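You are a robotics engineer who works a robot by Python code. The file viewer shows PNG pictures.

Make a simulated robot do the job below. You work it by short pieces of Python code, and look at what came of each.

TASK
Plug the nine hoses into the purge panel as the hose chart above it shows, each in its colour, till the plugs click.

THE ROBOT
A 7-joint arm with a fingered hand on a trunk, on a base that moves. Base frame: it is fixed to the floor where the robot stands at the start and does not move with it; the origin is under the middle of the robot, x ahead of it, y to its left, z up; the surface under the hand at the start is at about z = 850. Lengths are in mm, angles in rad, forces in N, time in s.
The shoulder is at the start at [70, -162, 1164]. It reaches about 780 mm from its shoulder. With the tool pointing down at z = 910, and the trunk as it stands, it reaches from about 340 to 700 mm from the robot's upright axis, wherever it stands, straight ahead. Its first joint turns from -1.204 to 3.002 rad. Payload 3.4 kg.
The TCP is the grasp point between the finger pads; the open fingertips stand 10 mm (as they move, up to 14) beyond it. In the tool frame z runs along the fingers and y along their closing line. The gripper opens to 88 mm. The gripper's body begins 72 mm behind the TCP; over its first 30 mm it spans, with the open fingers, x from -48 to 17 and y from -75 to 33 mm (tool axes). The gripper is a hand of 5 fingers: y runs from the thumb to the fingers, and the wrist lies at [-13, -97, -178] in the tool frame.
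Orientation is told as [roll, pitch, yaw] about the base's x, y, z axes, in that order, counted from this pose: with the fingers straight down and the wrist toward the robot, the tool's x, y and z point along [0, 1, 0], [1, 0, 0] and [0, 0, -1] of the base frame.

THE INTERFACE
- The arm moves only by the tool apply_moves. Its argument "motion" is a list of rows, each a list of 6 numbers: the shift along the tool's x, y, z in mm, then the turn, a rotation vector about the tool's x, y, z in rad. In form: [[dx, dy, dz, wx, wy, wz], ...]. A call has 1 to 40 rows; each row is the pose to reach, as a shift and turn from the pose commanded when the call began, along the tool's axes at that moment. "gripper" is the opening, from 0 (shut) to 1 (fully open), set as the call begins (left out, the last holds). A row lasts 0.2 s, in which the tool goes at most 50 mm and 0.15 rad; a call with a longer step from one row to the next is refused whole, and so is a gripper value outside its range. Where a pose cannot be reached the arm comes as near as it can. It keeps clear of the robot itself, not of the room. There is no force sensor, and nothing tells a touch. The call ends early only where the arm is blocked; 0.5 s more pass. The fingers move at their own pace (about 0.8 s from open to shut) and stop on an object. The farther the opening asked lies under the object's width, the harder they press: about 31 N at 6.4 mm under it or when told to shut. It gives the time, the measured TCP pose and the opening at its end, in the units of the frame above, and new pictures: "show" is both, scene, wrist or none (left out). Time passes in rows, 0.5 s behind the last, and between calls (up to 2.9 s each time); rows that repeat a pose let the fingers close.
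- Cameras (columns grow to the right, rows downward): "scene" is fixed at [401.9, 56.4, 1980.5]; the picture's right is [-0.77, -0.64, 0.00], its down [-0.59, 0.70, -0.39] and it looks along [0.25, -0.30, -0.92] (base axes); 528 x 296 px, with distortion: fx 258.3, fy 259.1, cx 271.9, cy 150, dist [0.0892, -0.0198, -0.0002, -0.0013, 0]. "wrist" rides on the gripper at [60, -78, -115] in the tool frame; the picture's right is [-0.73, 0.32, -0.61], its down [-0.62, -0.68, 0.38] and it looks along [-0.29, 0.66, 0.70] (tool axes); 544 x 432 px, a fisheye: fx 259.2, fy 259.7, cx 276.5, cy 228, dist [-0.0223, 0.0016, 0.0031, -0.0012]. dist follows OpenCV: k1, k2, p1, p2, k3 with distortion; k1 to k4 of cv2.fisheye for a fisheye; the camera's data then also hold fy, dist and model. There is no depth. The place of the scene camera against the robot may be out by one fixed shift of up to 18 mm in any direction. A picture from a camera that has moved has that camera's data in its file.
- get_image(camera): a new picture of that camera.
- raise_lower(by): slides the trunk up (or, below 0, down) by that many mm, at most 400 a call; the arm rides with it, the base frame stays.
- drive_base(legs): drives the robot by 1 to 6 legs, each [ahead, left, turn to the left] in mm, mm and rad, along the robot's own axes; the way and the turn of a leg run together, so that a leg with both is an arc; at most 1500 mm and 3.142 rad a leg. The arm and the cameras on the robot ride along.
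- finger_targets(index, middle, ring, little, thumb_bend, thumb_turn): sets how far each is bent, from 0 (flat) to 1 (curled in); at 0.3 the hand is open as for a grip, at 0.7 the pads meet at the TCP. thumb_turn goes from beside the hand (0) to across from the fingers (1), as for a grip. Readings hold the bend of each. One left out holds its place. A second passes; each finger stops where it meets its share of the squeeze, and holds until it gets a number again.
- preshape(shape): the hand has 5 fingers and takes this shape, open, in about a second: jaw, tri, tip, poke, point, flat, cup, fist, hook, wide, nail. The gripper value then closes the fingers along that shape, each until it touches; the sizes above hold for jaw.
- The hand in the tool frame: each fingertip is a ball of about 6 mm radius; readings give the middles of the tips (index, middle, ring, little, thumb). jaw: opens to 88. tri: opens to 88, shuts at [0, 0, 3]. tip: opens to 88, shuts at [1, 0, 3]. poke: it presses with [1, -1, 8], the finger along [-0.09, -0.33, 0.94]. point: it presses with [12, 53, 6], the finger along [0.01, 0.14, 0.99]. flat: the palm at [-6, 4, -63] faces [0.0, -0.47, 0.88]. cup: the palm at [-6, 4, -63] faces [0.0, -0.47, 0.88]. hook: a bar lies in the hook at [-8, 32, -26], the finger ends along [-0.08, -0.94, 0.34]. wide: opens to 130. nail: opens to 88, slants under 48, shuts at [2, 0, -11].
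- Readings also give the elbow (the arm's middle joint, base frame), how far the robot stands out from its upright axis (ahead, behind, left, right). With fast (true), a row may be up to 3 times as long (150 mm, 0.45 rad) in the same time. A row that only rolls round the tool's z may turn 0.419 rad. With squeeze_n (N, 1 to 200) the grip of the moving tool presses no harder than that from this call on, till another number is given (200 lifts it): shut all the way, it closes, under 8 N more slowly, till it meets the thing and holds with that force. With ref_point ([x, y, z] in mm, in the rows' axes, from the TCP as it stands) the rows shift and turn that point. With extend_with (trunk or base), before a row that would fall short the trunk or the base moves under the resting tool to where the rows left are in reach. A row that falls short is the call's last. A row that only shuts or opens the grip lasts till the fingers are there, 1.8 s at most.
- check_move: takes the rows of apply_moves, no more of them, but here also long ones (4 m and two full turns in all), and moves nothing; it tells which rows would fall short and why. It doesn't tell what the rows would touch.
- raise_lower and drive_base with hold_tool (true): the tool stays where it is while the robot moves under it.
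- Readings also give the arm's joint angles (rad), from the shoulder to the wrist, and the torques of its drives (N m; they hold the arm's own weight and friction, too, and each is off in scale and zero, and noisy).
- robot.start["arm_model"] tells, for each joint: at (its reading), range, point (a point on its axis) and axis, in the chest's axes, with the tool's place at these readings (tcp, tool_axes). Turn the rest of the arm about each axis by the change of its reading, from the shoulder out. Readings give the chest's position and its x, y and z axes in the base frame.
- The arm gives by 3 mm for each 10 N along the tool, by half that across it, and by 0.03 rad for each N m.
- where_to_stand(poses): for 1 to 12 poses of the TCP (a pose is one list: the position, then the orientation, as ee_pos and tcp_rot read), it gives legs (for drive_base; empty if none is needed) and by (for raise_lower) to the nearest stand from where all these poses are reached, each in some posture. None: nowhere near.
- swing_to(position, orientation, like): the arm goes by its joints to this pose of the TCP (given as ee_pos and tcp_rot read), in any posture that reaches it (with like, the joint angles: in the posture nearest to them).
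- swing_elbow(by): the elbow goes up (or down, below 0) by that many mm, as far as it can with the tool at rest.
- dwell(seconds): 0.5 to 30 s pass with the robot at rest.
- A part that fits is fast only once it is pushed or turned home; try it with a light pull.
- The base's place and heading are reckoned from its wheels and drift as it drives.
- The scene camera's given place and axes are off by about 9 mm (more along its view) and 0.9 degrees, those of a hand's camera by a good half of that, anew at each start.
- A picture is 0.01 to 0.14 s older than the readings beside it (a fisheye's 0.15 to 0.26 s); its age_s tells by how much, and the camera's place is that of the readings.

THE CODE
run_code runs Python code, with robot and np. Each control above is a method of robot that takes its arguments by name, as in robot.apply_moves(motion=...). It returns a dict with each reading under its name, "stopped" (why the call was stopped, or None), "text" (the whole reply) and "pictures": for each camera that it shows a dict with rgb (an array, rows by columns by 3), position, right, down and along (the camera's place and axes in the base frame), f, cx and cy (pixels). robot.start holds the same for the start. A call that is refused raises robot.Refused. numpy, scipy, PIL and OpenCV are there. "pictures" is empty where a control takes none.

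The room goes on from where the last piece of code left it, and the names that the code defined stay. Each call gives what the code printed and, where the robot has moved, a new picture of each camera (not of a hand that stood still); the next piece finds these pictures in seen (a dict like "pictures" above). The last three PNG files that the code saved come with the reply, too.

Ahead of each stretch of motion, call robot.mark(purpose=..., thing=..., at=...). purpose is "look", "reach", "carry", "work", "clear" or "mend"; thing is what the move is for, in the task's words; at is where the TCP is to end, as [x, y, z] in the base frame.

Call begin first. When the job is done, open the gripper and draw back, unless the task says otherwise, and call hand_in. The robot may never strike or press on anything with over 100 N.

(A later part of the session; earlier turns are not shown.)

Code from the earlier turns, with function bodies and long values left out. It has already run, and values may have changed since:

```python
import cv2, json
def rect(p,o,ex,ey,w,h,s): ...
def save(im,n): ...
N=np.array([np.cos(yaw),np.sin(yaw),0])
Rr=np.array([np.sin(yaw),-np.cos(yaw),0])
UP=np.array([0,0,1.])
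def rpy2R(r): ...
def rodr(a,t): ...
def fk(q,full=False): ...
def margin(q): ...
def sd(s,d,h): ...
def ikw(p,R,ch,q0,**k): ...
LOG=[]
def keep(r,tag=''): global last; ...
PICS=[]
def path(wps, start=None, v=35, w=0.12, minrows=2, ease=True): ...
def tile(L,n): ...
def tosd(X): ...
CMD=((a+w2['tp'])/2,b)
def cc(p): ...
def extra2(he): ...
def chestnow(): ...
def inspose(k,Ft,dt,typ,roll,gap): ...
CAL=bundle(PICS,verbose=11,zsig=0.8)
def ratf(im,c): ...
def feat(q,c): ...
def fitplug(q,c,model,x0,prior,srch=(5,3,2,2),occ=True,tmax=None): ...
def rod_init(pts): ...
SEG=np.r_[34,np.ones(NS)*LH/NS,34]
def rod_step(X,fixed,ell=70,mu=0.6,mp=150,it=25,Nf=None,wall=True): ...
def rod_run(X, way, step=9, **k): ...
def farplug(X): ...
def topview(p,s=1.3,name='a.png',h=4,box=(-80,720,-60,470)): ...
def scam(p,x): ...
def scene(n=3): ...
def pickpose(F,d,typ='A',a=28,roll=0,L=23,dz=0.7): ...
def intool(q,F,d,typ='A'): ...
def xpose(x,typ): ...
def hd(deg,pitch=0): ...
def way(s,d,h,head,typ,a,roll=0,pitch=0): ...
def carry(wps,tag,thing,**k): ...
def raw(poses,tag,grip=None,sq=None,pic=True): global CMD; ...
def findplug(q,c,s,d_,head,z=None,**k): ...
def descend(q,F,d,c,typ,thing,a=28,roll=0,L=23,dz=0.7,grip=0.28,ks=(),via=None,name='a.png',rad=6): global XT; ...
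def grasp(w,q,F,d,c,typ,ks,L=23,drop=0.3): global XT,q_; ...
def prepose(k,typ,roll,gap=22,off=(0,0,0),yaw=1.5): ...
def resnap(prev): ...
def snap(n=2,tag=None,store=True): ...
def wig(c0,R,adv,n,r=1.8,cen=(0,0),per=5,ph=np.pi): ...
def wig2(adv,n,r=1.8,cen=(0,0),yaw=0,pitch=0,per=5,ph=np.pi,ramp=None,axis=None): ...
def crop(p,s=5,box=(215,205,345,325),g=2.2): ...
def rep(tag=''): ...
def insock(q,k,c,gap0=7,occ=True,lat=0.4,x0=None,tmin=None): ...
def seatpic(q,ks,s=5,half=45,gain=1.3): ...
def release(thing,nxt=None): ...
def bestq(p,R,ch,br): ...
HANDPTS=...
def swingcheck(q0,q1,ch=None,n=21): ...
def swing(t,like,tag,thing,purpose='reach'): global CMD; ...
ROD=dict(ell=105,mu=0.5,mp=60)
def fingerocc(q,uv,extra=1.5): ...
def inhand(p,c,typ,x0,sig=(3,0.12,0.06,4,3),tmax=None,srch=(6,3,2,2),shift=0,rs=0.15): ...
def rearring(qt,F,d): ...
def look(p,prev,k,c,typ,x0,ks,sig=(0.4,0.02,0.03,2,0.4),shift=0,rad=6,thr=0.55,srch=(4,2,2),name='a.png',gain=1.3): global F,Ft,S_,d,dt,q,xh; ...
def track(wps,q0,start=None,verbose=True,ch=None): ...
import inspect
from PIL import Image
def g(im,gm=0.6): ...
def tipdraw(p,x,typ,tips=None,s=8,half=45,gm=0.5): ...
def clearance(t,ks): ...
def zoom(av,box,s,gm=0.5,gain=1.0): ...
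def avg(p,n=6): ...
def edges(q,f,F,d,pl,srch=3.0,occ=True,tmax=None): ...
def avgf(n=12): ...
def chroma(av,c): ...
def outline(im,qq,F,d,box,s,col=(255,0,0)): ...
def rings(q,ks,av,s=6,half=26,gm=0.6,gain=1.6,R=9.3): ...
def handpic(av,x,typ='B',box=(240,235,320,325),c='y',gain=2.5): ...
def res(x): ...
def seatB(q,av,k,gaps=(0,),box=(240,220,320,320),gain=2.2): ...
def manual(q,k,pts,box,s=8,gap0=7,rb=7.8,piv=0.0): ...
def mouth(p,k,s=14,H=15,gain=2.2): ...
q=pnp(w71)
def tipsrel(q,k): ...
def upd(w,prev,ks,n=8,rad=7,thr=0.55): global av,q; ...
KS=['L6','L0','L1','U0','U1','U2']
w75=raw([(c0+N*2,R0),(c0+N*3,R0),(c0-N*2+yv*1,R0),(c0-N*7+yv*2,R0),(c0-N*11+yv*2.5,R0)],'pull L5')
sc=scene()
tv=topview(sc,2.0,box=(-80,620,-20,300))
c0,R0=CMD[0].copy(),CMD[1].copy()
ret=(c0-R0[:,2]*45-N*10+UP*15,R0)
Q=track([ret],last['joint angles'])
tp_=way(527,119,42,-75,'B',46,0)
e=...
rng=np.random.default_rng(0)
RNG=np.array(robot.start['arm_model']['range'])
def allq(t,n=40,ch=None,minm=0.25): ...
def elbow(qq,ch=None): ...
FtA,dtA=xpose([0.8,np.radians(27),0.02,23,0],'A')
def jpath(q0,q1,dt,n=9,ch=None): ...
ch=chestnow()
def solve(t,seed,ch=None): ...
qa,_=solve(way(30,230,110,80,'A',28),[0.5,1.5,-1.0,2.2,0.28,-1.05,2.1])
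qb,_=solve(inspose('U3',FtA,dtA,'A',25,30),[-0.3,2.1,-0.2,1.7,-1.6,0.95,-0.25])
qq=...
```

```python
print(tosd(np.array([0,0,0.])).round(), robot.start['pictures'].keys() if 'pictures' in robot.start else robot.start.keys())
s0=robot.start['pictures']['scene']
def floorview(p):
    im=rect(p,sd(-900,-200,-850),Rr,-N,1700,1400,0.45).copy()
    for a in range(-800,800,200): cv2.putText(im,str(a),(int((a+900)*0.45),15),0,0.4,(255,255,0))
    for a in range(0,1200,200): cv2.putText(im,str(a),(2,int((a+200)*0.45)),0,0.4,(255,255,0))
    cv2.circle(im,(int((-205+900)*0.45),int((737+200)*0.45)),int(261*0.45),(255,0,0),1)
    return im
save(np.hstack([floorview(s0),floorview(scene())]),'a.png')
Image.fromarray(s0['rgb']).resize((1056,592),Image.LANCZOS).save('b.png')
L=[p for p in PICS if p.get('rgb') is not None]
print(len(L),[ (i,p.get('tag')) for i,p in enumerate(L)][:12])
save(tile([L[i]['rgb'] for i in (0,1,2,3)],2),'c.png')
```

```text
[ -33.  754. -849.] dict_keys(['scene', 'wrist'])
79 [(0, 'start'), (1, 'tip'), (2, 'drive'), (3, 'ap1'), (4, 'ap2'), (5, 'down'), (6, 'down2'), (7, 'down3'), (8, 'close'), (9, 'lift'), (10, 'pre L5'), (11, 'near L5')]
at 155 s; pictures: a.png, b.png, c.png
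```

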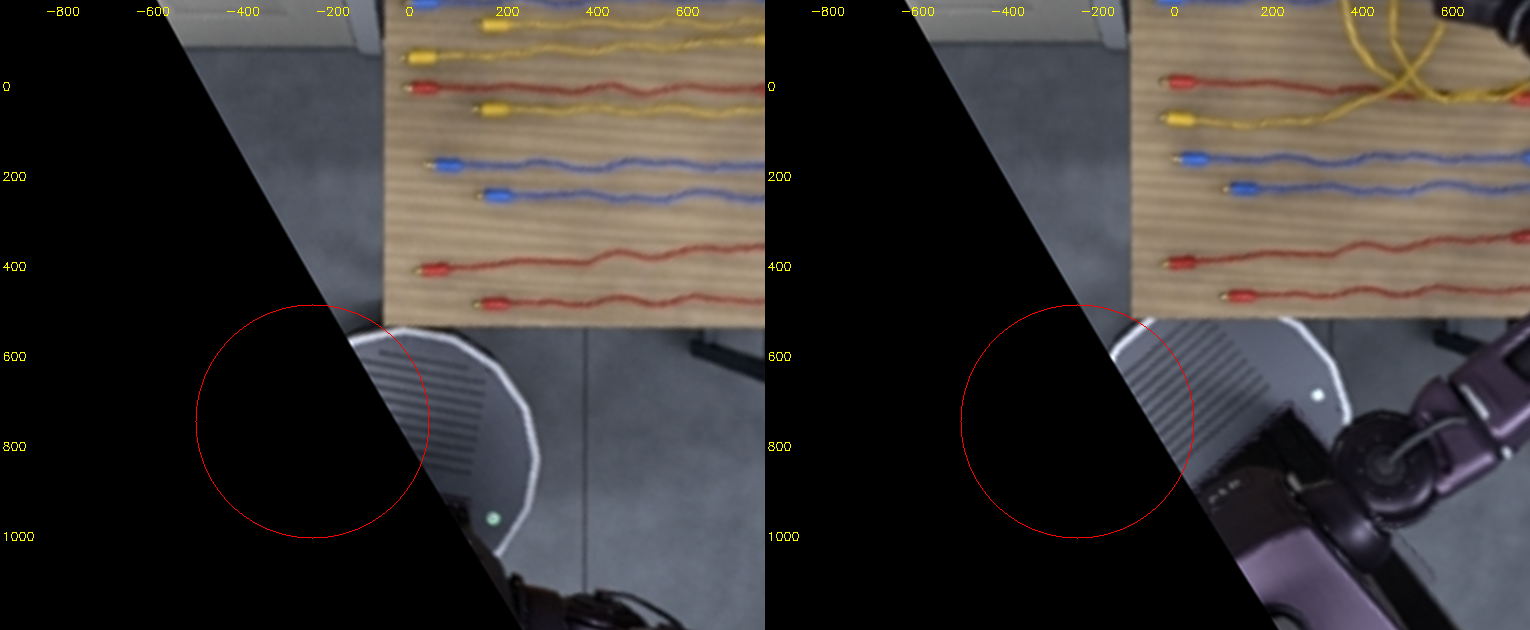

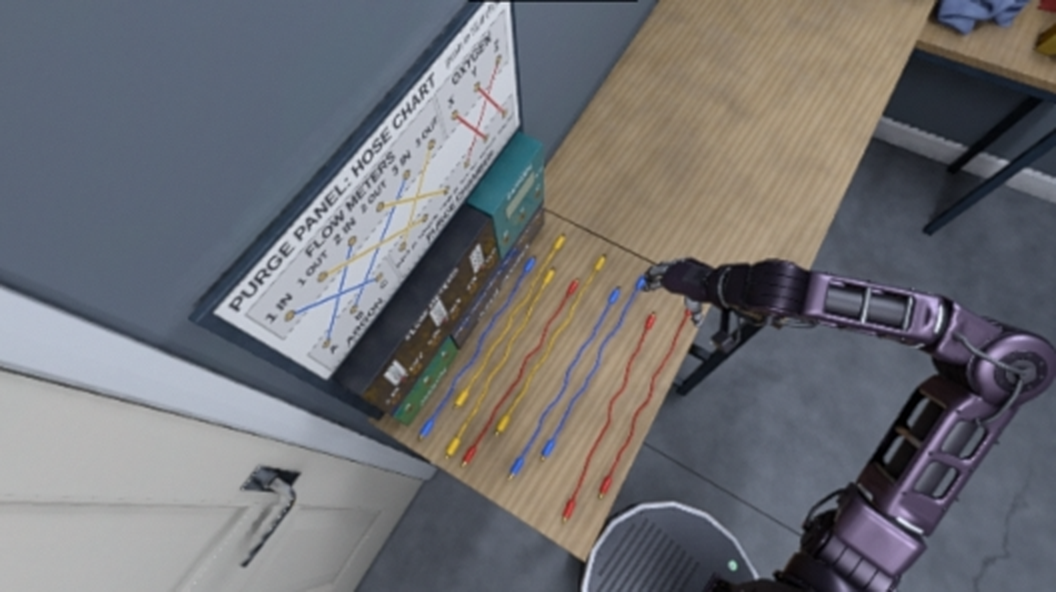

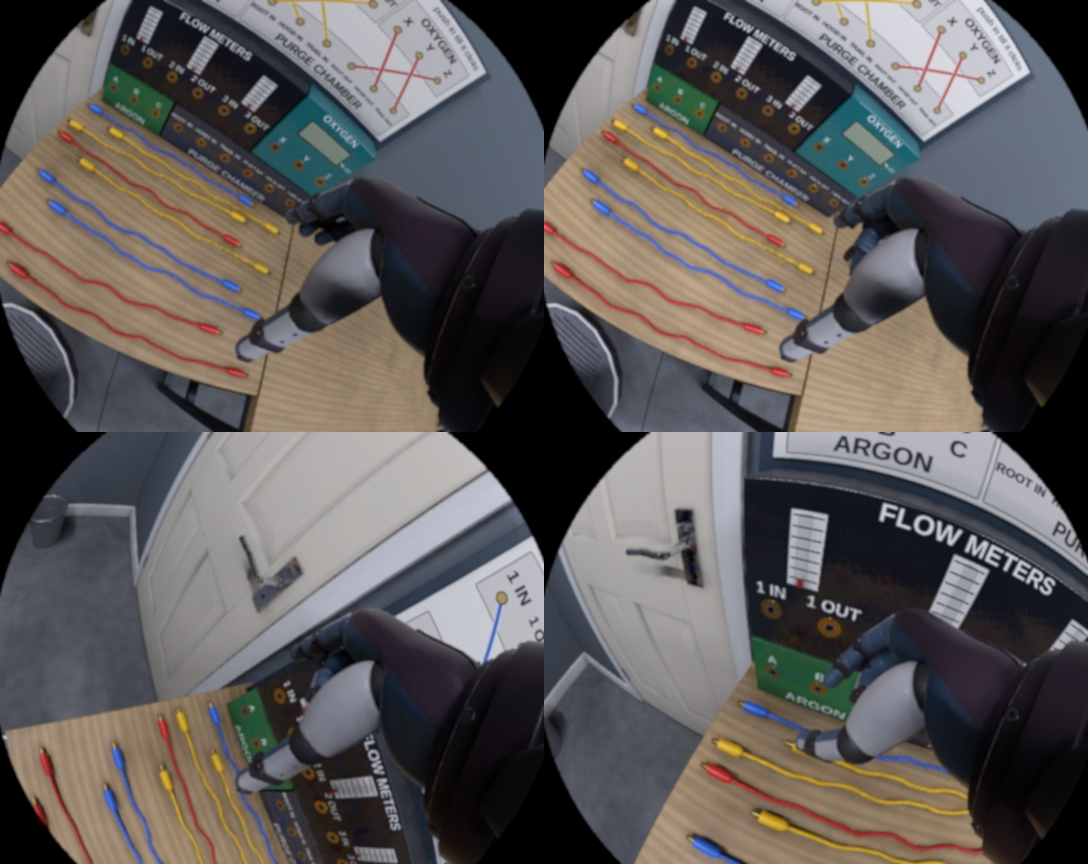

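```python
def floorview(p):
    im=rect(p,sd(-900,-200,-850),Rr,-N,1300,1400,0.35).copy()
    cv2.circle(im,(int((-175+900)*0.35),int((737+200)*0.35)),int(261*0.35),(255,0,0),1); return im
idx=[i for i,p in enumerate(PICS) if p.get('tag') in('start','drive','pre y2')]
save(np.hstack([floorview(cc(PICS[i])) for i in idx[:3]]),'a.png')
FtB,dtB=xpose([0.3,np.radians(45.5),-0.02,21,-0.6],'B')
def evalA(c2):
    out=[]
    for k,roll,pk in (('U3',15,(8,191,88)),('L2',10,(-7,60,90)),('L1',12,(24,241,90)),('L0',18,(87,279,90))):
        t=inspose(k,FtA,dtA,'A',roll,-8); best=None
        for seed in ([0.3,1.4,-0.8,1.2,0.8,-1.0,2.6],[-0.2,1.7,-0.5,1.2,1.3,-0.8,2.4]):
            qq,e=solve(t,seed,c2)
            if e>1: continue
            s_=tosd(t[0]); Q=track([inspose(k,FtA,dtA,'A',roll,30),way(s_[0],150,s_[2]+25,15,'A',28,roll*0.7),way(pk[0]+20,pk[1]+20,90,65,'A',28),way(pk[0],pk[1],8,pk[2],'A',28)],qq,start=t,verbose=False,ch=c2)
            sc_=(round(min(margin(a) for a in Q),2),round(Q[:,5].max(),2),round(np.abs(np.diff(Q,axis=0)).max(),2))
            if best is None or sc_[0]>best[0]: best=sc_
        out.append((k,best))
    return out
for ds,dd,dh,turn in ((-260,0,60,0),(-260,0,100,0),(-320,0,80,0),(-260,-20,60,0.25),(-220,0,100,0.25),(-320,0,60,0.25)):
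    c2=(ch[0]+Rr*ds-N*dd+UP*dh, rodr(UP,turn)@ch[1]); print(ds,dd,dh,turn,evalA(c2))
```

```text
-260 0 60 0 [('U3', (np.float64(0.0), np.float64(-0.24), np.float64(0.44))), ('L2', (np.float64(0.0), np.float64(-0.05), np.float64(0.64))), ('L1', (np.float64(0.0), np.float64(-0.1), np.float64(1.18))), ('L0', (np.float64(0.0), np.float64(0.17), np.float64(1.13)))]
-260 0 100 0 [('U3', (np.float64(0.0), np.float64(-0.36), np.float64(0.38))), ('L2', (np.float64(0.0), np.float64(0.19), np.float64(2.13))), ('L1', (np.float64(0.05), np.float64(-0.43), np.float64(0.93))), ('L0', (np.float64(0.0), np.float64(-0.59), np.float64(0.51)))]
-320 0 80 0 [('U3', (np.float64(0.37), np.float64(1.0), np.float64(0.34))), ('L2', (np.float64(0.0), np.float64(0.53), np.float64(0.71))), ('L1', (np.float64(0.0), np.float64(0.23), np.float64(0.73))), ('L0', (np.float64(0.0), np.float64(0.43), np.float64(0.93)))]
-260 -20 60 0.25 [('U3', (np.float64(0.0), np.float64(-0.01), np.float64(0.27))), ('L2', (np.float64(0.0), np.float64(0.24), np.float64(0.79))), ('L1', (np.float64(0.0), np.float64(0.06), np.float64(0.92))), ('L0', (np.float64(0.0), np.float64(-0.05), np.float64(0.29)))]
-220 0 100 0.25 [('U3', (np.float64(0.0), np.float64(-0.21), np.float64(0.93))), ('L2', (np.float64(0.0), np.float64(-0.09), np.float64(0.41))), ('L1', (np.float64(0.0), np.float64(-0.13), np.float64(1.28))), ('L0', (np.float64(0.0), np.float64(-0.6), np.float64(0.3)))]
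-320 0 60 0.25 [('U3', (np.float64(0.29), np.float64(1.08), np.float64(0.18))), ('L2', (np.float64(0.0), np.float64(0.51), np.float64(0.71))), ('L1', (np.float64(0.0), np.float64(0.3), np.float64(1.2))), ('L0', (np.float64(0.0), np.float64(0.54), np.float64(1.45)))]
at 155 s; pictures: a.png
```

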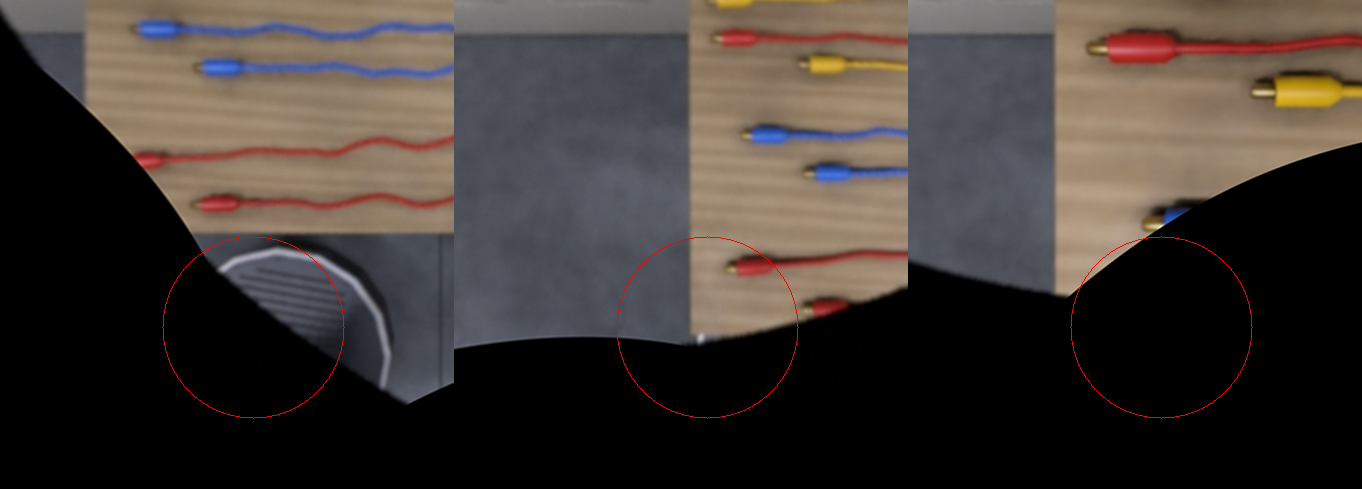

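```python
import time, os
print(os.cpu_count())
t0=time.time(); qq,e=solve(inspose('U3',FtA,dtA,'A',15,0),[0.3,1.4,-0.8,1.2,0.8,-1.0,2.6]); print(time.time()-t0)
```

```text
2
0.035691261291503906
at 155 s; pictures: none, as the robot has not moved
```

```python
def bq(t,c2,br):
    seeds=[[0.0,1.6,-0.4,1.6,-2.2,1.0,-0.6],[1.0,1.5,-1.5,1.6,-2.2,1.0,-0.6]] if br==1 else [[0.0,1.6,-0.4,1.6,0.7,-1.0,2.4],[1.0,1.5,-1.5,1.6,0.7,-1.0,2.4]]
    b=(-9,None)
    for q0 in seeds:
        q_,e,er=ikw(t[0],t[1],c2,q0,wreg=0.004,wlim=0.06)
        m=min(margin(q_),abs(q_[5])) if (e<2 and er<0.015) else -(e/100+er*3)
        ok=(q_[4]<-1.0 and q_[5]>0) if br==1 else (q_[5]<0 and q_[4]>-0.8 and q_[6]>0.6)
        if ok and m>b[0]: b=(m,q_)
    return b
picks=[way(8,191,8,88,'A',28),way(87,279,8,90,'A',28),way(-7,50,8,90,'A',28)]
t0=time.time(); res_=[]
for ds in (0,-90,-180,-260):
  for dd in (0,70):
    for dh in (-40,30,100):
        c2=(ch[0]+Rr*ds-N*dd+UP*dh,ch[1]); row=[]
        for br in (1,2):
            m=[round(bq(t,c2,br)[0],2) for t in picks]
            m+=[[round(bq(inspose(k,FtA,dtA,'A',r_,0),c2,br)[0],2) for r_ in (10,30)] for k in ('U3','L2','L0')]
            row.append(m)
        print(ds,dd,dh,str(row).replace('np.float64','').replace('(','').replace(')',''))
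print(time.time()-t0)
```

```text
0 0 -40 [[0.05, -0.34, 0.42, [0.27, 0.45], [0.0, 0.2], [0.01, 0.22]], [0.28, -0.1, 0.65, [0.13, 0.25], [-0.06, 0.03], [-0.15, -0.15]]]
0 0 30 [[-0.1, 0.11, 0.31, [0.34, 0.1], [0.1, 0.37], [0.09, 0.33]], [0.45, 0.17, 0.68, [0.0, 0.1], [-0.06, 0.08], [-0.15, 0.0]]]
0 0 100 [[-0.13, 0.12, 0.25, [0.04, 0.31], [0.24, 0.49], [0.19, 0.45]], [0.58, 0.41, 0.49, [0.02, 0.18], [0.02, 0.16], [0.0, 0.0]]]
0 70 -40 [[0.22, -0.07, 0.61, [0.26, 0.44], [0.11, 0.33], [0.07, 0.3]], [0.54, 0.19, 0.63, [0.25, 0.09], [0.1, 0.29], [0.07, 0.19]]]
0 70 30 [[0.1, 0.17, 0.57, [0.06, 0.26], [0.24, 0.48], [0.18, 0.42]], [0.68, 0.37, 0.59, [0.06, 0.26], [0.22, 0.29], [0.18, 0.21]]]
0 70 100 [[0.03, 0.18, 0.38, [0.21, 0.44], [0.38, 0.5], [-0.27, 0.41]], [0.67, 0.59, 0.41, [0.2, 0.39], [0.27, 0.4], [-0.27, 0.4]]]
-90 0 -40 [[0.0, 0.05, 0.56, [0.37, 0.5], [0.35, 0.22], [0.0, 0.2]], [0.25, 0.05, 0.61, [0.28, 0.49], [0.0, 0.22], [-0.14, 0.0]]]
-90 0 30 [[0.19, -0.32, 0.47, [0.46, 0.5], [0.14, 0.45], [0.1, 0.35]], [0.42, 0.13, 0.47, [0.14, 0.39], [0.07, 0.24], [-0.14, 0.03]]]
-90 0 100 [[0.19, 0.39, 0.43, [0.12, 0.52], [0.31, 0.55], [0.22, 0.49]], [0.63, 0.17, 0.3, [0.11, 0.37], [0.09, 0.32], [0.01, 0.1]]]
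-90 70 -40 [[0.14, 0.22, 0.66, [0.39, 0.49], [0.15, 0.36], [0.1, 0.32]], [0.52, 0.27, 0.69, [0.39, 0.49], [0.14, 0.36], [0.09, 0.23]]]
-90 70 30 [[0.3, -0.24, 0.41, [0.3, 0.29], [0.3, 0.49], [0.22, 0.46]], [0.56, 0.25, 0.53, [0.3, 0.29], [0.29, 0.46], [0.21, 0.24]]]
-90 70 100 [[0.28, 0.45, 0.26, [0.29, 0.48], [0.47, 0.57], [0.35, 0.49]], [0.47, 0.37, -9, [0.29, 0.48], [0.34, 0.54], [0.31, 0.37]]]
-180 0 -40 [[0.26, 0.17, 0.26, [0.46, 0.5], [0.5, 0.58], [0.25, 0.21]], [0.33, 0.2, 0.26, [0.46, 0.5], [0.18, 0.45], [0.0, 0.15]]]
-180 0 30 [[-0.2, 0.08, 0.16, [0.5, 0.63], [0.26, 0.63], [0.12, 0.41]], [0.25, 0.06, 0.16, [0.38, 0.61], [0.23, 0.4], [0.0, 0.16]]]
-180 0 100 [[0.46, -0.22, 0.04, [0.5, 0.63], [0.46, 0.65], [0.27, 0.5]], [0.38, -9, 0.03, [0.35, 0.64], [0.25, 0.5], [0.04, 0.25]]]
-180 70 -40 [[0.39, 0.18, 0.42, [0.49, 0.48], [0.23, 0.42], [0.13, 0.34]], [0.31, 0.13, -9, [0.49, 0.48], [0.23, 0.42], [0.12, 0.34]]]
-180 70 30 [[-0.18, 0.09, 0.2, [0.22, 0.34], [0.42, 0.53], [0.27, 0.49]], [0.3, 0.13, -9, [0.22, 0.34], [0.42, 0.52], [0.25, 0.37]]]
-180 70 100 [[0.37, -9, -0.18, [0.43, 0.5], [0.5, 0.64], [0.42, 0.52]], [0.24, -0.52, -9, [0.43, 0.5], [0.5, 0.64], [0.31, 0.47]]]
-260 0 -40 [[0.21, -9, -9, [0.5, 0.49], [0.5, 0.68], [0.46, 0.5]], [0.15, -9, -9, [0.5, 0.49], [0.4, 0.69], [0.07, 0.3]]]
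-260 0 30 [[0.08, -9, -9, [0.61, 0.64], [0.49, 0.68], [0.19, 0.47]], [0.13, -9, -9, [0.59, 0.63], [0.37, 0.68], [0.13, 0.32]]]
-260 0 100 [[-9, -9, -9, [0.7, 0.68], [0.6, 0.65], [0.37, 0.65]], [-0.51, -9, -9, [0.52, 0.67], [0.43, 0.7], [0.16, 0.4]]]
-260 70 -40 [[0.05, -9, 0.02, [0.49, 0.22], [0.35, 0.46], [0.18, 0.38]], [0.04, -9, -9, [0.49, 0.3], [0.35, 0.46], [0.18, 0.38]]]
-260 70 30 [[0.04, -9, -9, [0.37, 0.32], [0.49, 0.58], [0.35, 0.49]], [0.04, -9, -9, [0.37, 0.32], [0.49, 0.57], [0.35, 0.49]]]
-260 70 100 [[-9, -9, -9, [0.52, -0.08], [0.47, -0.1], [0.49, 0.62]], [-9, -9, -9, [0.51, -0.08], [0.47, -0.1], [0.4, 0.6]]]
23.094111680984497
at 155 s; pictures: none, as the robot has not moved
```

```python
def evalA(c2,roll):
    out=[]
    for k,pk in (('U3',(8,191,88)),('L2',(-7,60,90)),('L1',(24,241,90)),('L0',(87,279,90))):
        t0_=way(pk[0],pk[1],8,pk[2],'A',28); m,qq=bq(t0_,c2,2)
        if qq is None: out.append((k,None)); continue
        t=inspose(k,FtA,dtA,'A',roll,-8); s_=tosd(t[0])
        Q=track([way(pk[0]+20,max(pk[1],200)+20,80,65,'A',28,roll*0.4),way(s_[0],150,s_[2]+15,15,'A',28,roll*0.9),inspose(k,FtA,dtA,'A',roll,30),t],qq,start=t0_,verbose=False,ch=c2)
        out.append((k,[float(round(v,2)) for v in (min(margin(a) for a in Q),Q[:,5].max(),np.abs(np.diff(Q,axis=0)).max(),Q[-1][3],Q[-1][5],Q[-1][6])]))
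    return out
for ds,dd,dh in ((-40,60,90),(-70,60,70),(-90,70,100),(-90,90,60),(-120,80,60)):
    c2=(ch[0]+Rr*ds-N*dd+UP*dh,ch[1])
    for roll in (25,35): print(ds,dd,dh,roll,evalA(c2,roll))
```

```text
-40 60 90 25 [('U3', [0.11, -0.77, 0.2, 1.17, -1.3, 2.43]), ('L2', [0.1, -0.56, 0.24, 0.92, -1.2, 2.44]), ('L1', [0.0, -0.79, 0.24, 0.86, -1.23, 2.54]), ('L0', [0.0, -0.73, 0.36, 0.68, -1.17, 2.64])]
-40 60 90 35 [('U3', [0.18, -0.75, 0.2, 1.14, -1.16, 2.39]), ('L2', [0.23, -0.56, 0.24, 0.93, -1.11, 2.38]), ('L1', [0.12, -0.78, 0.24, 0.9, -1.16, 2.48]), ('L0', [0.0, -0.71, 0.27, 0.79, -1.17, 2.53])]
-70 60 70 25 [('U3', [0.13, -0.72, 0.2, 1.17, -1.28, 2.37]), ('L2', [0.12, -0.56, 0.25, 1.0, -1.23, 2.41]), ('L1', [0.0, -0.73, 0.22, 0.97, -1.28, 2.51]), ('L0', [0.0, -0.61, 0.38, 0.86, -1.22, 2.66])]
-70 60 70 35 [('U3', [0.2, -0.65, 0.2, 1.13, -1.16, 2.31]), ('L2', [0.08, -0.56, 0.25, 0.99, -1.09, 2.38]), ('L1', [0.14, -0.72, 0.22, 0.99, -1.19, 2.46]), ('L0', [0.0, -0.6, 0.31, 0.93, -1.22, 2.54])]
-90 70 100 25 [('U3', [0.28, -0.58, 0.22, 1.02, -1.1, 2.34]), ('L2', None), ('L1', [0.07, -0.62, 0.27, 0.77, -1.16, 2.38]), ('L0', [0.0, -0.52, 0.3, 0.66, -1.16, 2.48])]
-90 70 100 35 [('U3', [0.35, -0.56, 0.23, 0.97, -1.01, 2.22]), ('L2', None), ('L1', [0.23, -0.6, 0.27, 0.79, -1.08, 2.32]), ('L0', [0.0, -0.51, 0.29, 0.73, -1.12, 2.39])]
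-90 90 60 25 [('U3', [0.11, -0.61, 0.26, 0.9, -1.29, 2.15]), ('L2', [0.22, -0.44, 0.35, 0.71, -1.11, 2.27]), ('L1', [0.06, -0.61, 0.3, 0.71, -1.18, 2.34]), ('L0', [0.02, -0.56, 0.35, 0.58, -1.04, 2.53])]
-90 90 60 35 [('U3', [0.18, -0.53, 0.27, 0.83, -1.23, 2.06]), ('L2', [0.28, -0.43, 0.34, 0.68, -1.01, 2.18]), ('L1', [0.22, -0.59, 0.3, 0.73, -1.11, 2.28]), ('L0', [0.07, -0.54, 0.32, 0.66, -0.96, 2.49])]
-120 80 60 25 [('U3', [0.17, -0.53, 0.24, 0.94, -1.25, 2.13]), ('L2', None), ('L1', [0.13, -0.57, 0.26, 0.84, -1.16, 2.4]), ('L0', [0.0, -0.47, 0.27, 0.78, -1.02, 2.62])]
-120 80 60 35 [('U3', [0.22, -0.39, 0.3, 0.86, -1.2, 2.03]), ('L2', None), ('L1', [0.15, -0.55, 0.26, 0.84, -1.05, 2.34]), ('L0', [0.05, -0.45, 0.27, 0.83, -0.91, 2.56])]
at 155 s; pictures: none, as the robot has not moved
```

```python
def evalA(c2,roll,mr=45,mh=25):
    out=[]
    for k,pk in (('U3',(8,191,88)),('L2',(0,120,100)),('L1',(24,241,90)),('L0',(87,279,90))):
        t0_=way(pk[0],pk[1],8,pk[2],'A',28); m,qq=bq(t0_,c2,2)
        if qq is None: out.append((k,None)); continue
        t=inspose(k,FtA,dtA,'A',roll,-8); s_=tosd(t[0])
        Q=track([way(pk[0]+20,max(pk[1],200)+20,80,70,'A',28,mr*0.4),way(s_[0]+5,140,s_[2]+15,mh,'A',28,mr),inspose(k,FtA,dtA,'A',roll+3,30),t],qq,start=t0_,verbose=False,ch=c2)
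        out.append((k,[float(round(v,2)) for v in (min(margin(a) for a in Q),Q[:,5].max(),np.abs(np.diff(Q,axis=0)).max(),Q[-1][3],Q[-1][5],Q[-1][6])]))
    return out
for ds,dd,dh in ((-90,70,100),(-110,50,100),(-130,50,80),(-130,50,120),(-150,40,100)):
    c2=(ch[0]+Rr*ds-N*dd+UP*dh,ch[1])
    for roll in (28,): print(ds,dd,dh,roll,evalA(c2,roll))
print(tosd(ch[0]+ch[1]@np.array([69.8,-159.2,0.4])).round())
print([ (t_,np.round(r['tcp_rot'],2)) for t_,r in LOG if t_ in('near L3','near L4')])
for t_,r in LOG:
    if t_ in('near L3','near L4'):
        R_=rpy2R(r['tcp_rot']); print(t_,'y axis up',np.degrees(np.arcsin(R_[2,1])).round())
```

```text
-90 70 100 28 [('U3', [0.34, -0.47, 0.24, 1.01, -1.08, 2.3]), ('L2', None), ('L1', [0.25, -0.58, 0.29, 0.78, -1.11, 2.41]), ('L0', [0.0, -0.48, 0.42, 0.69, -1.16, 2.44])]
-110 50 100 28 [('U3', [0.33, -0.18, 0.53, 1.13, -1.08, 2.33]), ('L2', [0.28, -0.29, 0.26, 0.96, -1.12, 2.3]), ('L1', [0.12, -0.46, 0.23, 0.98, -1.12, 2.51]), ('L0', [0.12, -0.52, 0.25, 0.94, -1.24, 2.51])]
-130 50 80 28 [('U3', [0.0, 1.02, 0.64, 1.12, -0.58, 2.25]), ('L2', [0.38, -0.16, 0.29, 1.0, -0.9, 2.48]), ('L1', [0.0, -0.54, 0.34, 1.05, -1.21, 2.42]), ('L0', [0.02, -0.42, 0.24, 1.03, -1.01, 2.76])]
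-130 50 120 28 [('U3', [0.0, 0.93, 0.6, 1.06, -0.51, 2.25]), ('L2', None), ('L1', [0.03, -0.37, 0.24, 0.9, -1.04, 2.47]), ('L0', [0.17, -0.42, 0.26, 0.88, -1.18, 2.44])]
-150 40 100 28 [('U3', [0.0, 1.03, 0.66, 1.12, -0.54, 2.23]), ('L2', None), ('L1', [0.0, -0.49, 0.35, 1.06, -1.17, 2.39]), ('L0', [0.13, -0.52, 0.22, 1.06, -1.24, 2.49])]
[171. 547. 349.]
[('near L4', array([ 0.48,  0.35, -1.37])), ('near L3', array([ 0.48,  0.35, -1.37]))]
near L4 y axis up -20.0
near L3 y axis up -20.0
at 155 s; pictures: none, as the robot has not moved
```

```python
def alls(t,c2,n=24):
    return allq(t,n=n,ch=c2,minm=0.15)
for ds,dd,dh in ((-270,10,70),(-330,0,50)):
    c2=(ch[0]+Rr*ds-N*dd+UP*dh,ch[1]); print('STAND',ds,dd,dh)
    for k,pk,roll in (('U3',(8,191,88),15),('L0',(87,279,90),15)):
        tp_=way(pk[0],pk[1],8,pk[2],'A',28); ta=way(pk[0]+15,pk[1]+15,90,pk[2]-12,'A',28); tb=inspose(k,FtA,dtA,'A',roll,30)
        A_=alls(ta,c2); B_=alls(tb,c2)
        pairs=sorted([(np.abs(a-b).sum(),i,j) for i,a in enumerate(A_) for j,b in enumerate(B_)])[:1]
        for _,i,j in pairs:
            print(k,A_[i].round(2),B_[j].round(2),'pick',track([tp_],A_[i],start=ta,verbose=False,ch=c2)[-1].round(2)); jpath(A_[i],B_[j],dtA,n=6,ch=c2)
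```

```text
STAND -270 10 70
U3 [2.51 1.11 2.12 2.04 2.21 0.94 0.72] [ 2.52  1.01  2.22  1.35  2.38 -0.16  1.99] pick [2.59 1.46 2.29 1.7  1.94 0.64 0.59]
   [ 25. 206.  92.] head 75 pitch 1 yaxis up 0 minh 87.0 mind 168.0
   [ 58. 176.  88.] head 63 pitch 0 yaxis up -7 minh 81.0 mind 135.0
   [ 94. 143.  94.] head 50 pitch -2 yaxis up -11 minh 85.0 mind 106.0
   [129. 110. 109.] head 34 pitch -3 yaxis up -13 minh 100.0 mind 81.0
   [163.  80. 134.] head 18 pitch -2 yaxis up -14 minh 124.0 mind 63.0
   [193.  55. 166.] head 0 pitch 0 yaxis up -15 minh 157.0 mind 37.0
L0 [-0.84  0.2   1.26  2.    1.28 -1.07  0.13] [ 1.06  0.05  1.66  1.53 -0.99 -0.93  0.83] pick [-0.73  0.28  1.09  1.68  1.39 -1.01 -0.27]
   [104. 294.  92.] head 77 pitch 1 yaxis up 0 minh 87.0 mind 255.0
   [142. 222.  77.] head 56 pitch 2 yaxis up 8 minh 70.0 mind 195.0
   [159. 173.  58.] head 35 pitch 6 yaxis up 8 minh 49.0 mind 158.0
   [140. 136.  35.] head 17 pitch 8 yaxis up 2 minh 25.0 mind 127.0
   [82. 97. 29.] head 5 pitch 5 yaxis up -7 minh 20.0 mind 93.0
   [-0. 55. 61.] head 0 pitch 0 yaxis up -15 minh 51.0 mind 37.0
STAND -330 0 50
U3 [ 1.45  2.28 -2.15  1.94 -2.25  0.15 -1.86] [ 1.33  1.89 -1.7   1.2  -1.88  0.91 -1.13] pick [ 1.6   2.01 -2.53  1.62 -2.28 -0.17 -1.9 ]
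   [ 25. 206.  92.] head 75 pitch 1 yaxis up 0 minh 87.0 mind 168.0
   [ 75. 165.  98.] head 61 pitch -2 yaxis up -3 minh 92.0 mind 127.0
   [117. 128. 112.] head 46 pitch -3 yaxis up -5 minh 106.0 mind 94.0
   [152.  96. 131.] head 31 pitch -2 yaxis up -7 minh 123.0 mind 71.0
   [177.  72. 150.] head 16 pitch -1 yaxis up -10 minh 142.0 mind 58.0
   [193.  55. 166.] head 0 pitch 0 yaxis up -15 minh 157.0 mind 37.0
L0 [ 1.12  2.35 -2.29  1.83 -2.23 -0.37 -1.89] [ 1.24  1.59 -1.86  1.57 -2.25  1.03 -0.29] pick [ 1.51  2.22 -2.57  1.54 -2.68 -0.44 -1.68]
   [104. 294.  92.] head 77 pitch 1 yaxis up 0 minh 87.0 mind 255.0
   [ 94. 245.  66.] head 65 pitch 0 yaxis up -10 minh 58.0 mind 202.0
   [ 79. 193.  49.] head 51 pitch -3 yaxis up -16 minh 39.0 mind 152.0
   [ 58. 141.  42.] head 35 pitch -5 yaxis up -17 minh 31.0 mind 109.0
   [31. 93. 46.] head 18 pitch -4 yaxis up -16 minh 36.0 mind 75.0
   [-0. 55. 61.] head 0 pitch 0 yaxis up -15 minh 51.0 mind 37.0
at 155 s; pictures: none, as the robot has not moved
```

```python
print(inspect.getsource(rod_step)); print(SEG,SEG.sum())
def plotrods(sims,name='a.png',s=0.9):
    ims=[]
    for Xs,tr,ttl in sims:
        im=np.full((int(560*s),int(900*s),3),255,np.uint8); Z=lambda P:((np.array(P)[...,:2]+[300,40])*s).round().astype(np.int32)
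        cv2.rectangle(im,tuple(Z([-60,0]).tolist()),tuple(Z([575,442]).tolist()),(200,180,140),1)
        for P in ([[194,0],[196,70],[225,125],[300,165],[420,160],[530,117]],[[258,0],[262,90],[320,165],[420,160],[550,76]],[[322,0],[322,70],[260,185],[194,70],[194,0]]): cv2.polylines(im,[Z(P)],False,(230,190,0),2)
        for i,X in enumerate(Xs): cv2.polylines(im,[Z(X)],False,(int(200-200*(i+1)/len(Xs)),)*2+(255,),2)
        cv2.polylines(im,[Z(tr)],False,(255,0,0),1); cv2.putText(im,ttl,(5,int(550*s)),0,0.5,(0,0,0)); ims.append(im)
    save(tile(ims,2),name)
def sim(X,ways,ttl=''):
    Xs=[X]; T=[]
    for a in ways:
        X,tr=rod_run(X,a,**ROD); Xs.append(X); T.append(tr)
    print(ttl,farplug(X)); return Xs,np.vstack(T),ttl
t0=time.time()
X0=rod_init([(-30,36),(439,27)])
sims=[sim(X0,[[(-7,36,8,90),(-45,120,50,115),(-70,260,80,145),(-60,400,110,165)],[(-60,400,110,165),(-70,330,150,110),(10,220,130,55),(110,120,85,12),(129,45,58,0)]],'a'),
      sim(X0,[[(-7,36,8,90),(-60,120,50,110),(-130,280,100,135),(-120,440,200,150)],[(-120,440,200,150),(-60,400,200,90),(40,280,160,40),(115,130,90,8),(129,45,58,0)]],'b')]
print(time.time()-t0); plotrods(sims)
```

```text
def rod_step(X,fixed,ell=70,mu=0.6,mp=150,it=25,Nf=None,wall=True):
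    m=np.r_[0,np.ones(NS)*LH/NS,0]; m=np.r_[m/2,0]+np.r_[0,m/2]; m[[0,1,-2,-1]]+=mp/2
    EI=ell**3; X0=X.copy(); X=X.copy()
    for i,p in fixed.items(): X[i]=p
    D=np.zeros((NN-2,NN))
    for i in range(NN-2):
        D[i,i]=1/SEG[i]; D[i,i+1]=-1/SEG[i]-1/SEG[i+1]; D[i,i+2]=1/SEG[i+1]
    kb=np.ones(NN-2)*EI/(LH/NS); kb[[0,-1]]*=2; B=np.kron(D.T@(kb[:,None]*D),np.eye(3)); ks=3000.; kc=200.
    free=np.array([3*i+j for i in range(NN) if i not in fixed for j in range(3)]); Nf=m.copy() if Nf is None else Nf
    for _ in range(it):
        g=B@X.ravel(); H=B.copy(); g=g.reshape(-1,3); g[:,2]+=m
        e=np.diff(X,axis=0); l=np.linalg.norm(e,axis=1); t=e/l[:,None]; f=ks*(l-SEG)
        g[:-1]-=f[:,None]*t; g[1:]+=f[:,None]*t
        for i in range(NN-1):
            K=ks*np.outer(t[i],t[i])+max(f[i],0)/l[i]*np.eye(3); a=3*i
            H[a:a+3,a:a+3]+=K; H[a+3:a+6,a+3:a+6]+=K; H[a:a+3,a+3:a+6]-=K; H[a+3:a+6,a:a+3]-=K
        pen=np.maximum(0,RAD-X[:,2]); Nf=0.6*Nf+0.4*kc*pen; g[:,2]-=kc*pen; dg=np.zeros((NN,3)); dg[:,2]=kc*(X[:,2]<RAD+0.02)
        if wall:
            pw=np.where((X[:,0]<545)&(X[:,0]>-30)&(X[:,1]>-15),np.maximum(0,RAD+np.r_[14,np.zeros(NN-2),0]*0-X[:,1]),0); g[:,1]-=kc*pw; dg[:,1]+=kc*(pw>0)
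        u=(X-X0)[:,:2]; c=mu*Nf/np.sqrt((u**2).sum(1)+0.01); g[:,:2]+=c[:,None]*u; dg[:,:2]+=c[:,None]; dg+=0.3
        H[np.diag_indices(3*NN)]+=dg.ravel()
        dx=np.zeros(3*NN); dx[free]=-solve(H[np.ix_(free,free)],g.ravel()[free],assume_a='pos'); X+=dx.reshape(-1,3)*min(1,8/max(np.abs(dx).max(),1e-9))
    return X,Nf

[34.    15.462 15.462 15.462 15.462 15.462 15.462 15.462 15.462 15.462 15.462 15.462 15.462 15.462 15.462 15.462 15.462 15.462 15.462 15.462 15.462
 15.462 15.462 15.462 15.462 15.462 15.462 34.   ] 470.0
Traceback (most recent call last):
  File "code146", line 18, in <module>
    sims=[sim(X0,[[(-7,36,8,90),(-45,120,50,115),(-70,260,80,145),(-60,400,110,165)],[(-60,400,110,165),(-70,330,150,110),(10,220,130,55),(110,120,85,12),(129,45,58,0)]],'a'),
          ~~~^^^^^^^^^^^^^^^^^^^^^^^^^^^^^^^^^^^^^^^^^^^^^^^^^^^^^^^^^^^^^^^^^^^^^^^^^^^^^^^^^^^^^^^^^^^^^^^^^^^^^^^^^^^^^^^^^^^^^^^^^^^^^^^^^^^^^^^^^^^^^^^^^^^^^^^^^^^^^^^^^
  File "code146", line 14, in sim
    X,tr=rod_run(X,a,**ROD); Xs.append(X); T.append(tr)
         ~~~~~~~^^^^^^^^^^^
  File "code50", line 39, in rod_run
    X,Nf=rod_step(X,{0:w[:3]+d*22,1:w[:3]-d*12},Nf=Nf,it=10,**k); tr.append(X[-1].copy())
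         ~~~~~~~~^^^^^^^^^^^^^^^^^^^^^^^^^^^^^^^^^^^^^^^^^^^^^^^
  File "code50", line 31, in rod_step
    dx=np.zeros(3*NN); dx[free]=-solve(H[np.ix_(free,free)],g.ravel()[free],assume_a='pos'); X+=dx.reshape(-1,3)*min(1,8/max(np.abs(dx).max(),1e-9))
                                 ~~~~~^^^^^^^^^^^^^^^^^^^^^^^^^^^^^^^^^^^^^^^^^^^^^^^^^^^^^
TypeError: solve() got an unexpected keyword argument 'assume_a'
at 155 s; pictures: none, as the robot has not moved
```

```python
qsolve=solve
from scipy.linalg import solve
t0=time.time()
sims=[sim(X0,[[(-7,36,8,90),(-45,120,50,115),(-70,260,80,145),(-60,400,110,165)],[(-60,400,110,165),(-70,330,150,110),(10,220,130,55),(110,120,85,12),(129,45,58,0)]],'a'),
      sim(X0,[[(-7,36,8,90),(-60,120,50,110),(-130,280,100,135),(-120,440,200,150)],[(-120,440,200,150),(-60,400,200,90),(40,280,160,40),(115,130,90,8),(129,45,58,0)]],'b')]
print(time.time()-t0); plotrods(sims)
```

```text
a (array([182.,  60.,   8.]), -35)
b (array([-46., 253.,   8.]), 68)
2.2685368061065674
at 155 s; pictures: a.png
```

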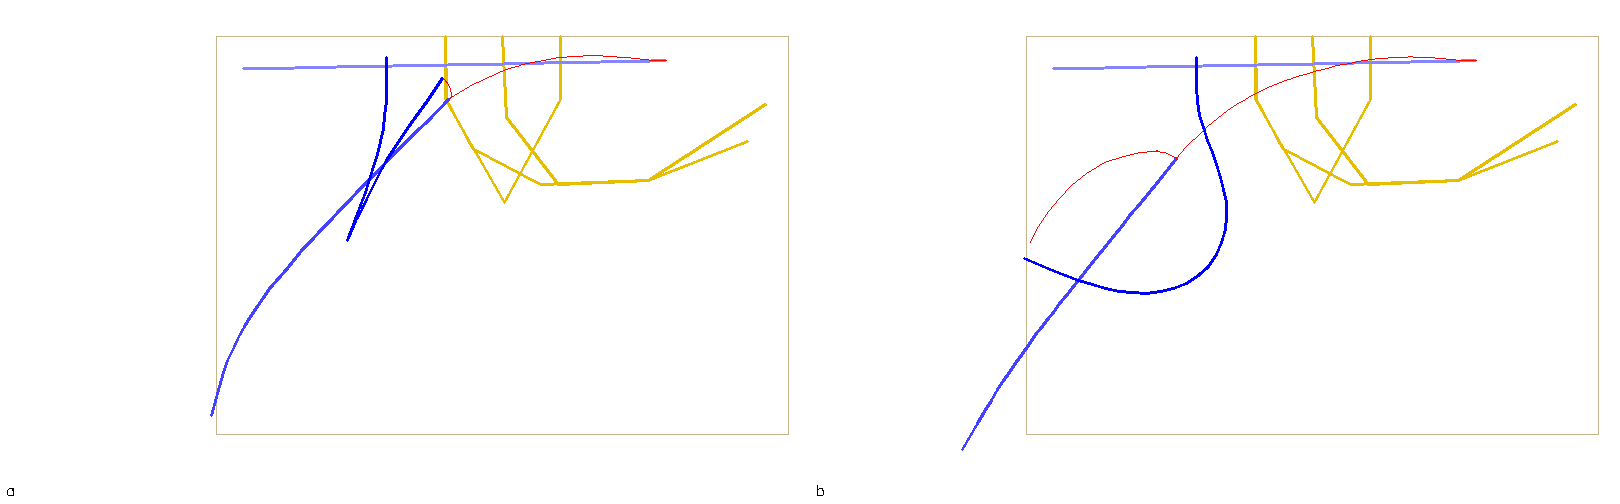

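```python
def multi(X0,ways,ttl,pars=((105,0.5),(90,0.7),(120,0.35))):
    out=[]
    for ell,mu in pars:
        X=X0; Xs=[X]; T=[]
        for a in ways:
            X,tr=rod_run(X,a,ell=ell,mu=mu,mp=60); Xs.append(X); T.append(tr)
        print(ttl,ell,mu,'after pull',farplug(Xs[1]),'end',farplug(X)); out.append((Xs,np.vstack(T),'%s %d %.2f'%(ttl,ell,mu)))
    return out
A_=[[(-7,36,8,90),(-45,120,50,112),(-55,260,90,130),(-10,400,140,135)],[(-10,400,140,135),(110,400,190,95),(225,290,200,40),(258,140,180,5),(258,45,163,0)]]
B_=[[(-7,36,8,90),(-50,120,50,110),(-80,260,90,125),(-50,410,170,130)],[(-50,410,170,130),(80,420,230,100),(230,330,230,45),(262,150,190,5),(258,45,163,0)]]
sims=multi(X0,A_,'A')+multi(X0,B_,'B'); plotrods(sims,s=0.7)
```

```text
A 105 0.5 after pull (array([220.,  82.,   8.]), -34) end (array([209., 106.,   8.]), 17)
A 90 0.7 after pull (array([219.,  82.,   8.]), -35) end (array([206.,  92.,   8.]), 7)
A 120 0.35 after pull (array([225.,  81.,   7.]), -33) end (array([228., 117.,   8.]), 20)
B 105 0.5 after pull (array([182., 111.,   7.]), -34) end (array([158., 178.,   8.]), 54)
B 90 0.7 after pull (array([178., 112.,   8.]), -34) end (array([160., 146.,   8.]), 28)
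B 120 0.35 after pull (array([188., 112.,   7.]), -34) end (array([189., 178.,   8.]), 57)
at 155 s; pictures: a.png
```

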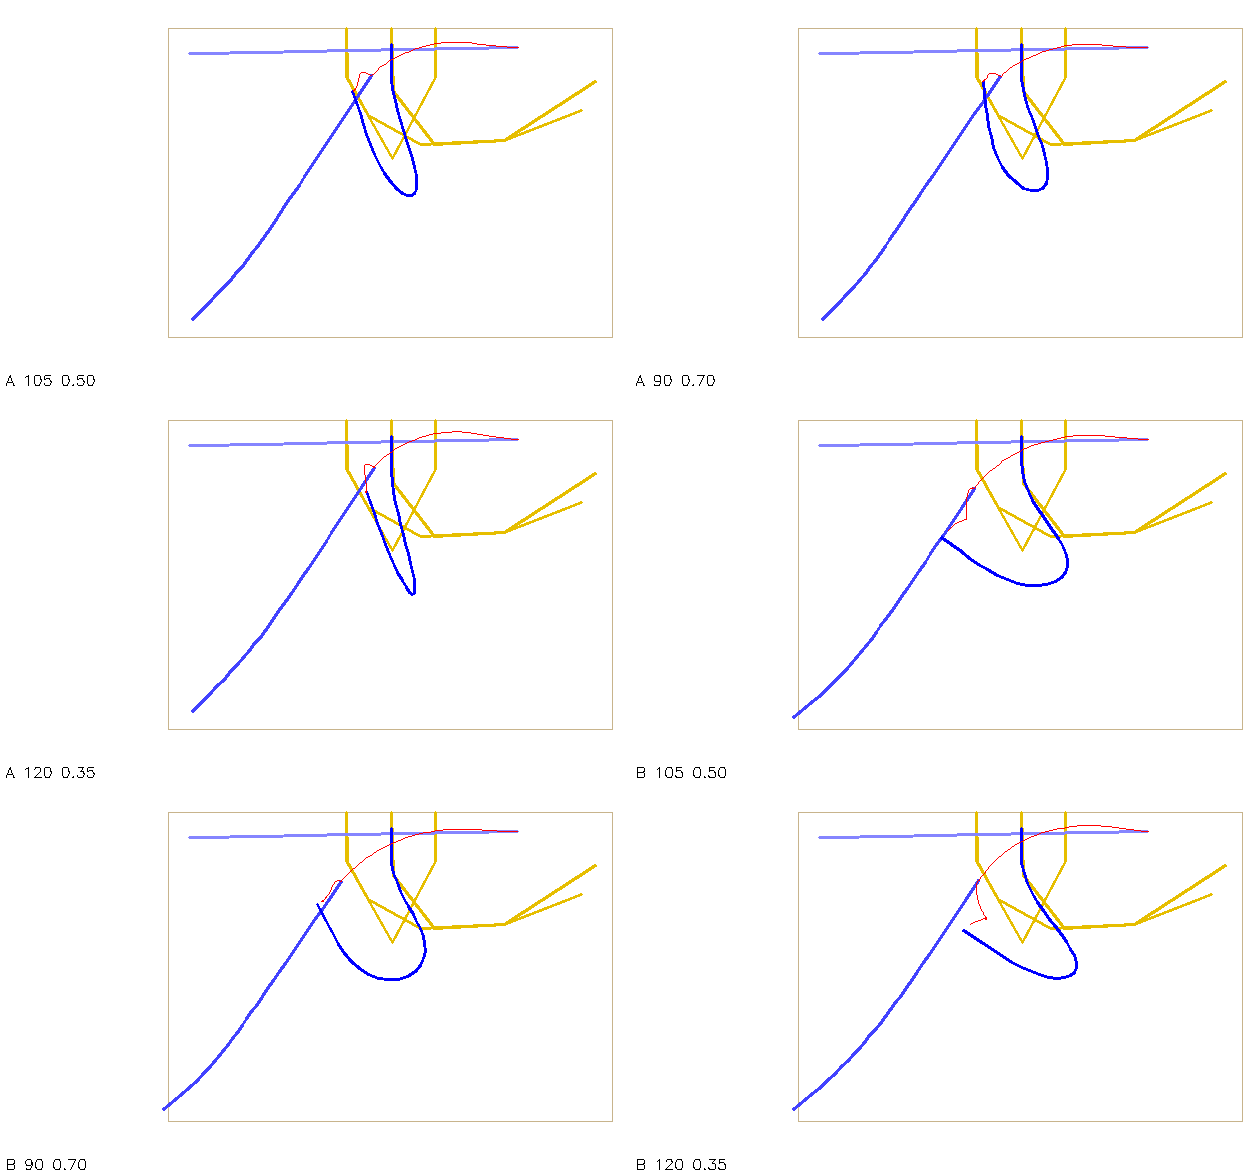

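```python
print(CAL['so'])
c0,R0=CMD[0].copy(),CMD[1].copy()
ret=(c0-R0[:,2]*55-N*12+UP*18-Rr*3,R0)
robot.mark(purpose='clear',thing='yellow plug in TRAIL IN',at=[float(v) for v in ret[0]])
ps=[(c0+N*2.5-Rr*1.5,R0),(c0+N*3-Rr*3,R0),(c0+N*3-Rr*3,R0),(c0+N*2-Rr*3-R0[:,2]*4,R0)]+path([ret],start=(c0+N*2-Rr*3-R0[:,2]*4,R0),v=22)
w76=raw(ps,'release L5',grip=0.3)
upd(w76,w75,KS+['L7','U5','U6'],rad=9)
save(seatpic(q,['L3','L4','L5'],s=5,half=40,gain=1.6),'a.png')
```

```text
{0: array([-4.525,  4.704,  0.004])}
release L5 rows 9 stopped None err s,d,h [-0.4 -0.7 -0.8] [ 0.5 -0.  -0.3] gap 27.7 t 157.7
L6 0.95 [-0.1  0.9]; L0 0.61 [-0.3  1. ]; L1 0.79 [-0.2  0.5]; U0 0.41 [-0.2  0.5]; U1 0 None; U2 0.37 [-0.8  0.9]; L7 0.95 [0.2 0.5]; U5 0.9 [-0.8  1.5]; U6 0.83 [-0.6  0.6]; 
pnp 6 rms 0.14 [-1.7 -5.3 -2.4] [-0.8 -7.  -7.6] sg [0.3  0.18 0.45]
at 158 s; pictures: scene, wrist, a.png
```

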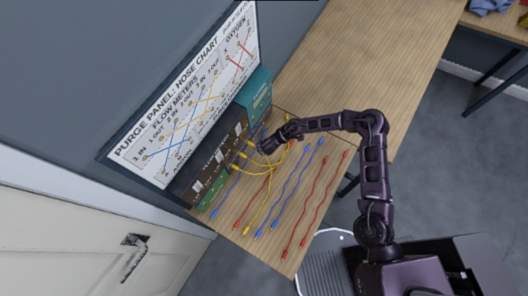

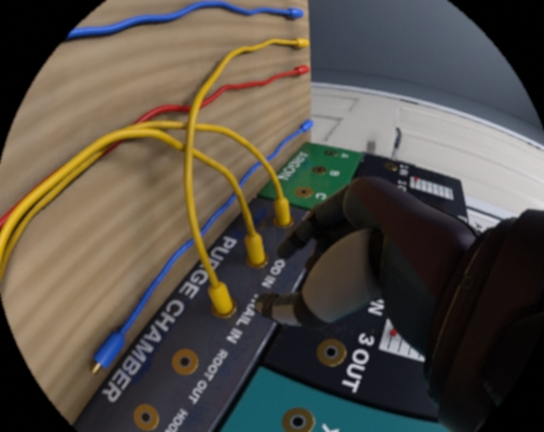

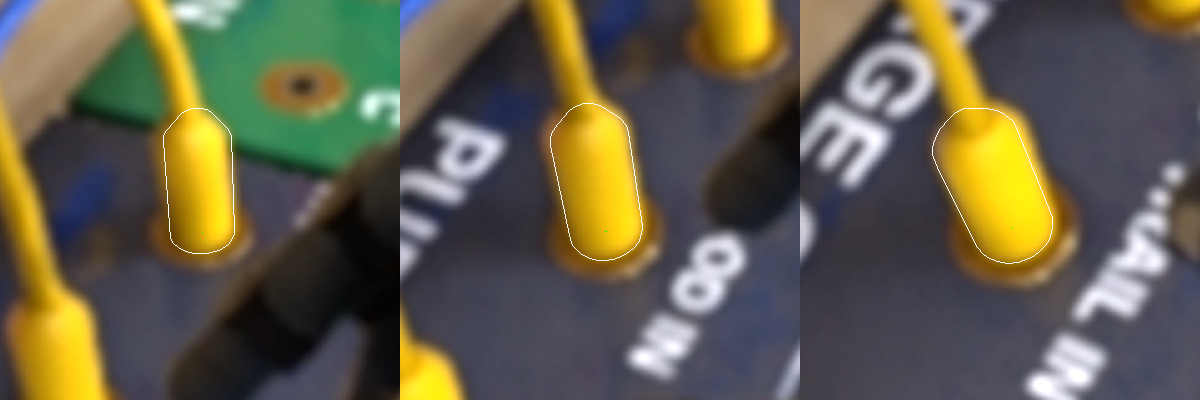

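```python
ch=chestnow()
TA={'y3L':way(8,191,8,88,'A',28),'b1L':way(-7,36,8,90,'A',28,0),'b2L':way(24,241,8,90,'A',28),'b3L':way(87,279,8,90,'A',28),'b1R':way(130,160,8,40,'A',28),'pull':way(-130,340,110,125,'A',28)}
for k in ('U3','U4','L2','L0'): TA[k]=inspose(k,FtA,dtA,'A',20,-5)
for ds,dd,dh in ((-60,40,60),(-60,70,100),(-90,40,60),(-90,40,110),(-90,70,100),(-120,40,80),(-120,60,130),(-150,30,100)):
    c2=(ch[0]+Rr*ds-N*dd+UP*dh,ch[1]); o=[]
    for n_,t in TA.items():
        m,qq=bq(t,c2,1); o.append('%s %.2f'%(n_,m)+('' if qq is None else '(%.1f,%.1f)'%(qq[4],qq[5])))
    print(ds,dd,dh,' '.join(o))
```

```text
-60 40 60 y3L 0.15(-2.7,0.9) b1L 0.42(-2.1,0.4) b2L 0.17(-2.7,1.0) b3L 0.34(-2.5,0.9) b1R -0.08(-2.9,1.1) pull 0.22(-2.6,1.0) U3 0.21(-2.0,1.2) U4 0.26(-2.0,1.1) L2 0.43(-2.0,1.0) L0 0.34(-1.9,1.1)
-60 70 100 y3L 0.19(-2.7,0.8) b1L 0.07(-1.6,0.4) b2L 0.21(-2.6,0.9) b3L 0.36(-2.5,0.7) b1R 0.00(-2.9,1.0) pull 0.37(-2.5,0.9) U3 0.39(-1.9,1.0) U4 0.46(-1.8,1.0) L2 0.49(-2.0,0.9) L0 0.43(-1.7,1.0)
-90 40 60 y3L 0.24(-2.6,0.9) b1L 0.30(-2.0,0.3) b2L 0.27(-2.6,0.9) b3L 0.44(-2.4,0.8) b1R -0.20(-2.9,1.1) pull 0.18(-2.5,1.0) U3 0.23(-2.0,1.2) U4 0.30(-2.0,1.1) L2 0.46(-2.0,1.0) L0 0.35(-1.9,1.1)
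-90 40 110 y3L 0.24(-2.6,0.8) b1L 0.22(-1.6,0.2) b2L 0.27(-2.6,0.8) b3L 0.42(-2.4,0.6) b1R -0.30(-2.9,1.0) pull 0.30(-2.5,1.0) U3 0.39(-2.0,1.0) U4 0.46(-1.9,1.0) L2 0.49(-2.1,0.9) L0 0.45(-1.9,1.0)
-90 70 100 y3L 0.28(-2.6,0.8) b1L 0.00(-1.6,0.4) b2L 0.30(-2.6,0.8) b3L 0.45(-2.4,0.6) b1R -0.17(-2.9,0.9) pull 0.37(-2.4,0.9) U3 0.42(-1.9,1.0) U4 0.48(-1.8,0.9) L2 0.50(-2.0,0.9) L0 0.48(-1.7,0.9)
-120 40 80 y3L 0.33(-2.5,0.8) b1L 0.30(-1.7,0.3) b2L 0.36(-2.5,0.8) b3L 0.37(-2.3,0.6) b1R -0.36(-2.9,1.0) pull 0.20(-2.4,0.9) U3 0.33(-2.0,1.1) U4 0.40(-1.9,1.0) L2 0.49(-2.0,0.9) L0 0.41(-1.9,1.0)
-120 60 130 y3L 0.38(-2.5,0.6) b1L -0.20(-1.6,0.4) b2L 0.39(-2.5,0.6) b3L 0.41(-2.3,0.4) b1R -0.36(-2.9,0.9) pull 0.39(-2.4,0.8) U3 0.48(-1.9,0.9) U4 0.54(-1.9,0.9) L2 0.57(-2.0,0.8) L0 0.49(-1.9,0.9)
-150 30 100 y3L 0.42(-2.4,0.7) b1L 0.21(-1.6,0.3) b2L 0.44(-2.4,0.6) b3L 0.25(-2.2,0.4) b1R -0.51(-2.9,0.9) pull 0.20(-2.4,0.9) U3 0.40(-2.0,1.0) U4 0.54(-1.8,0.9) L2 0.52(-2.1,0.9) L0 0.46(-2.0,1.0)
at 158 s; pictures: none, as the robot has not moved
```

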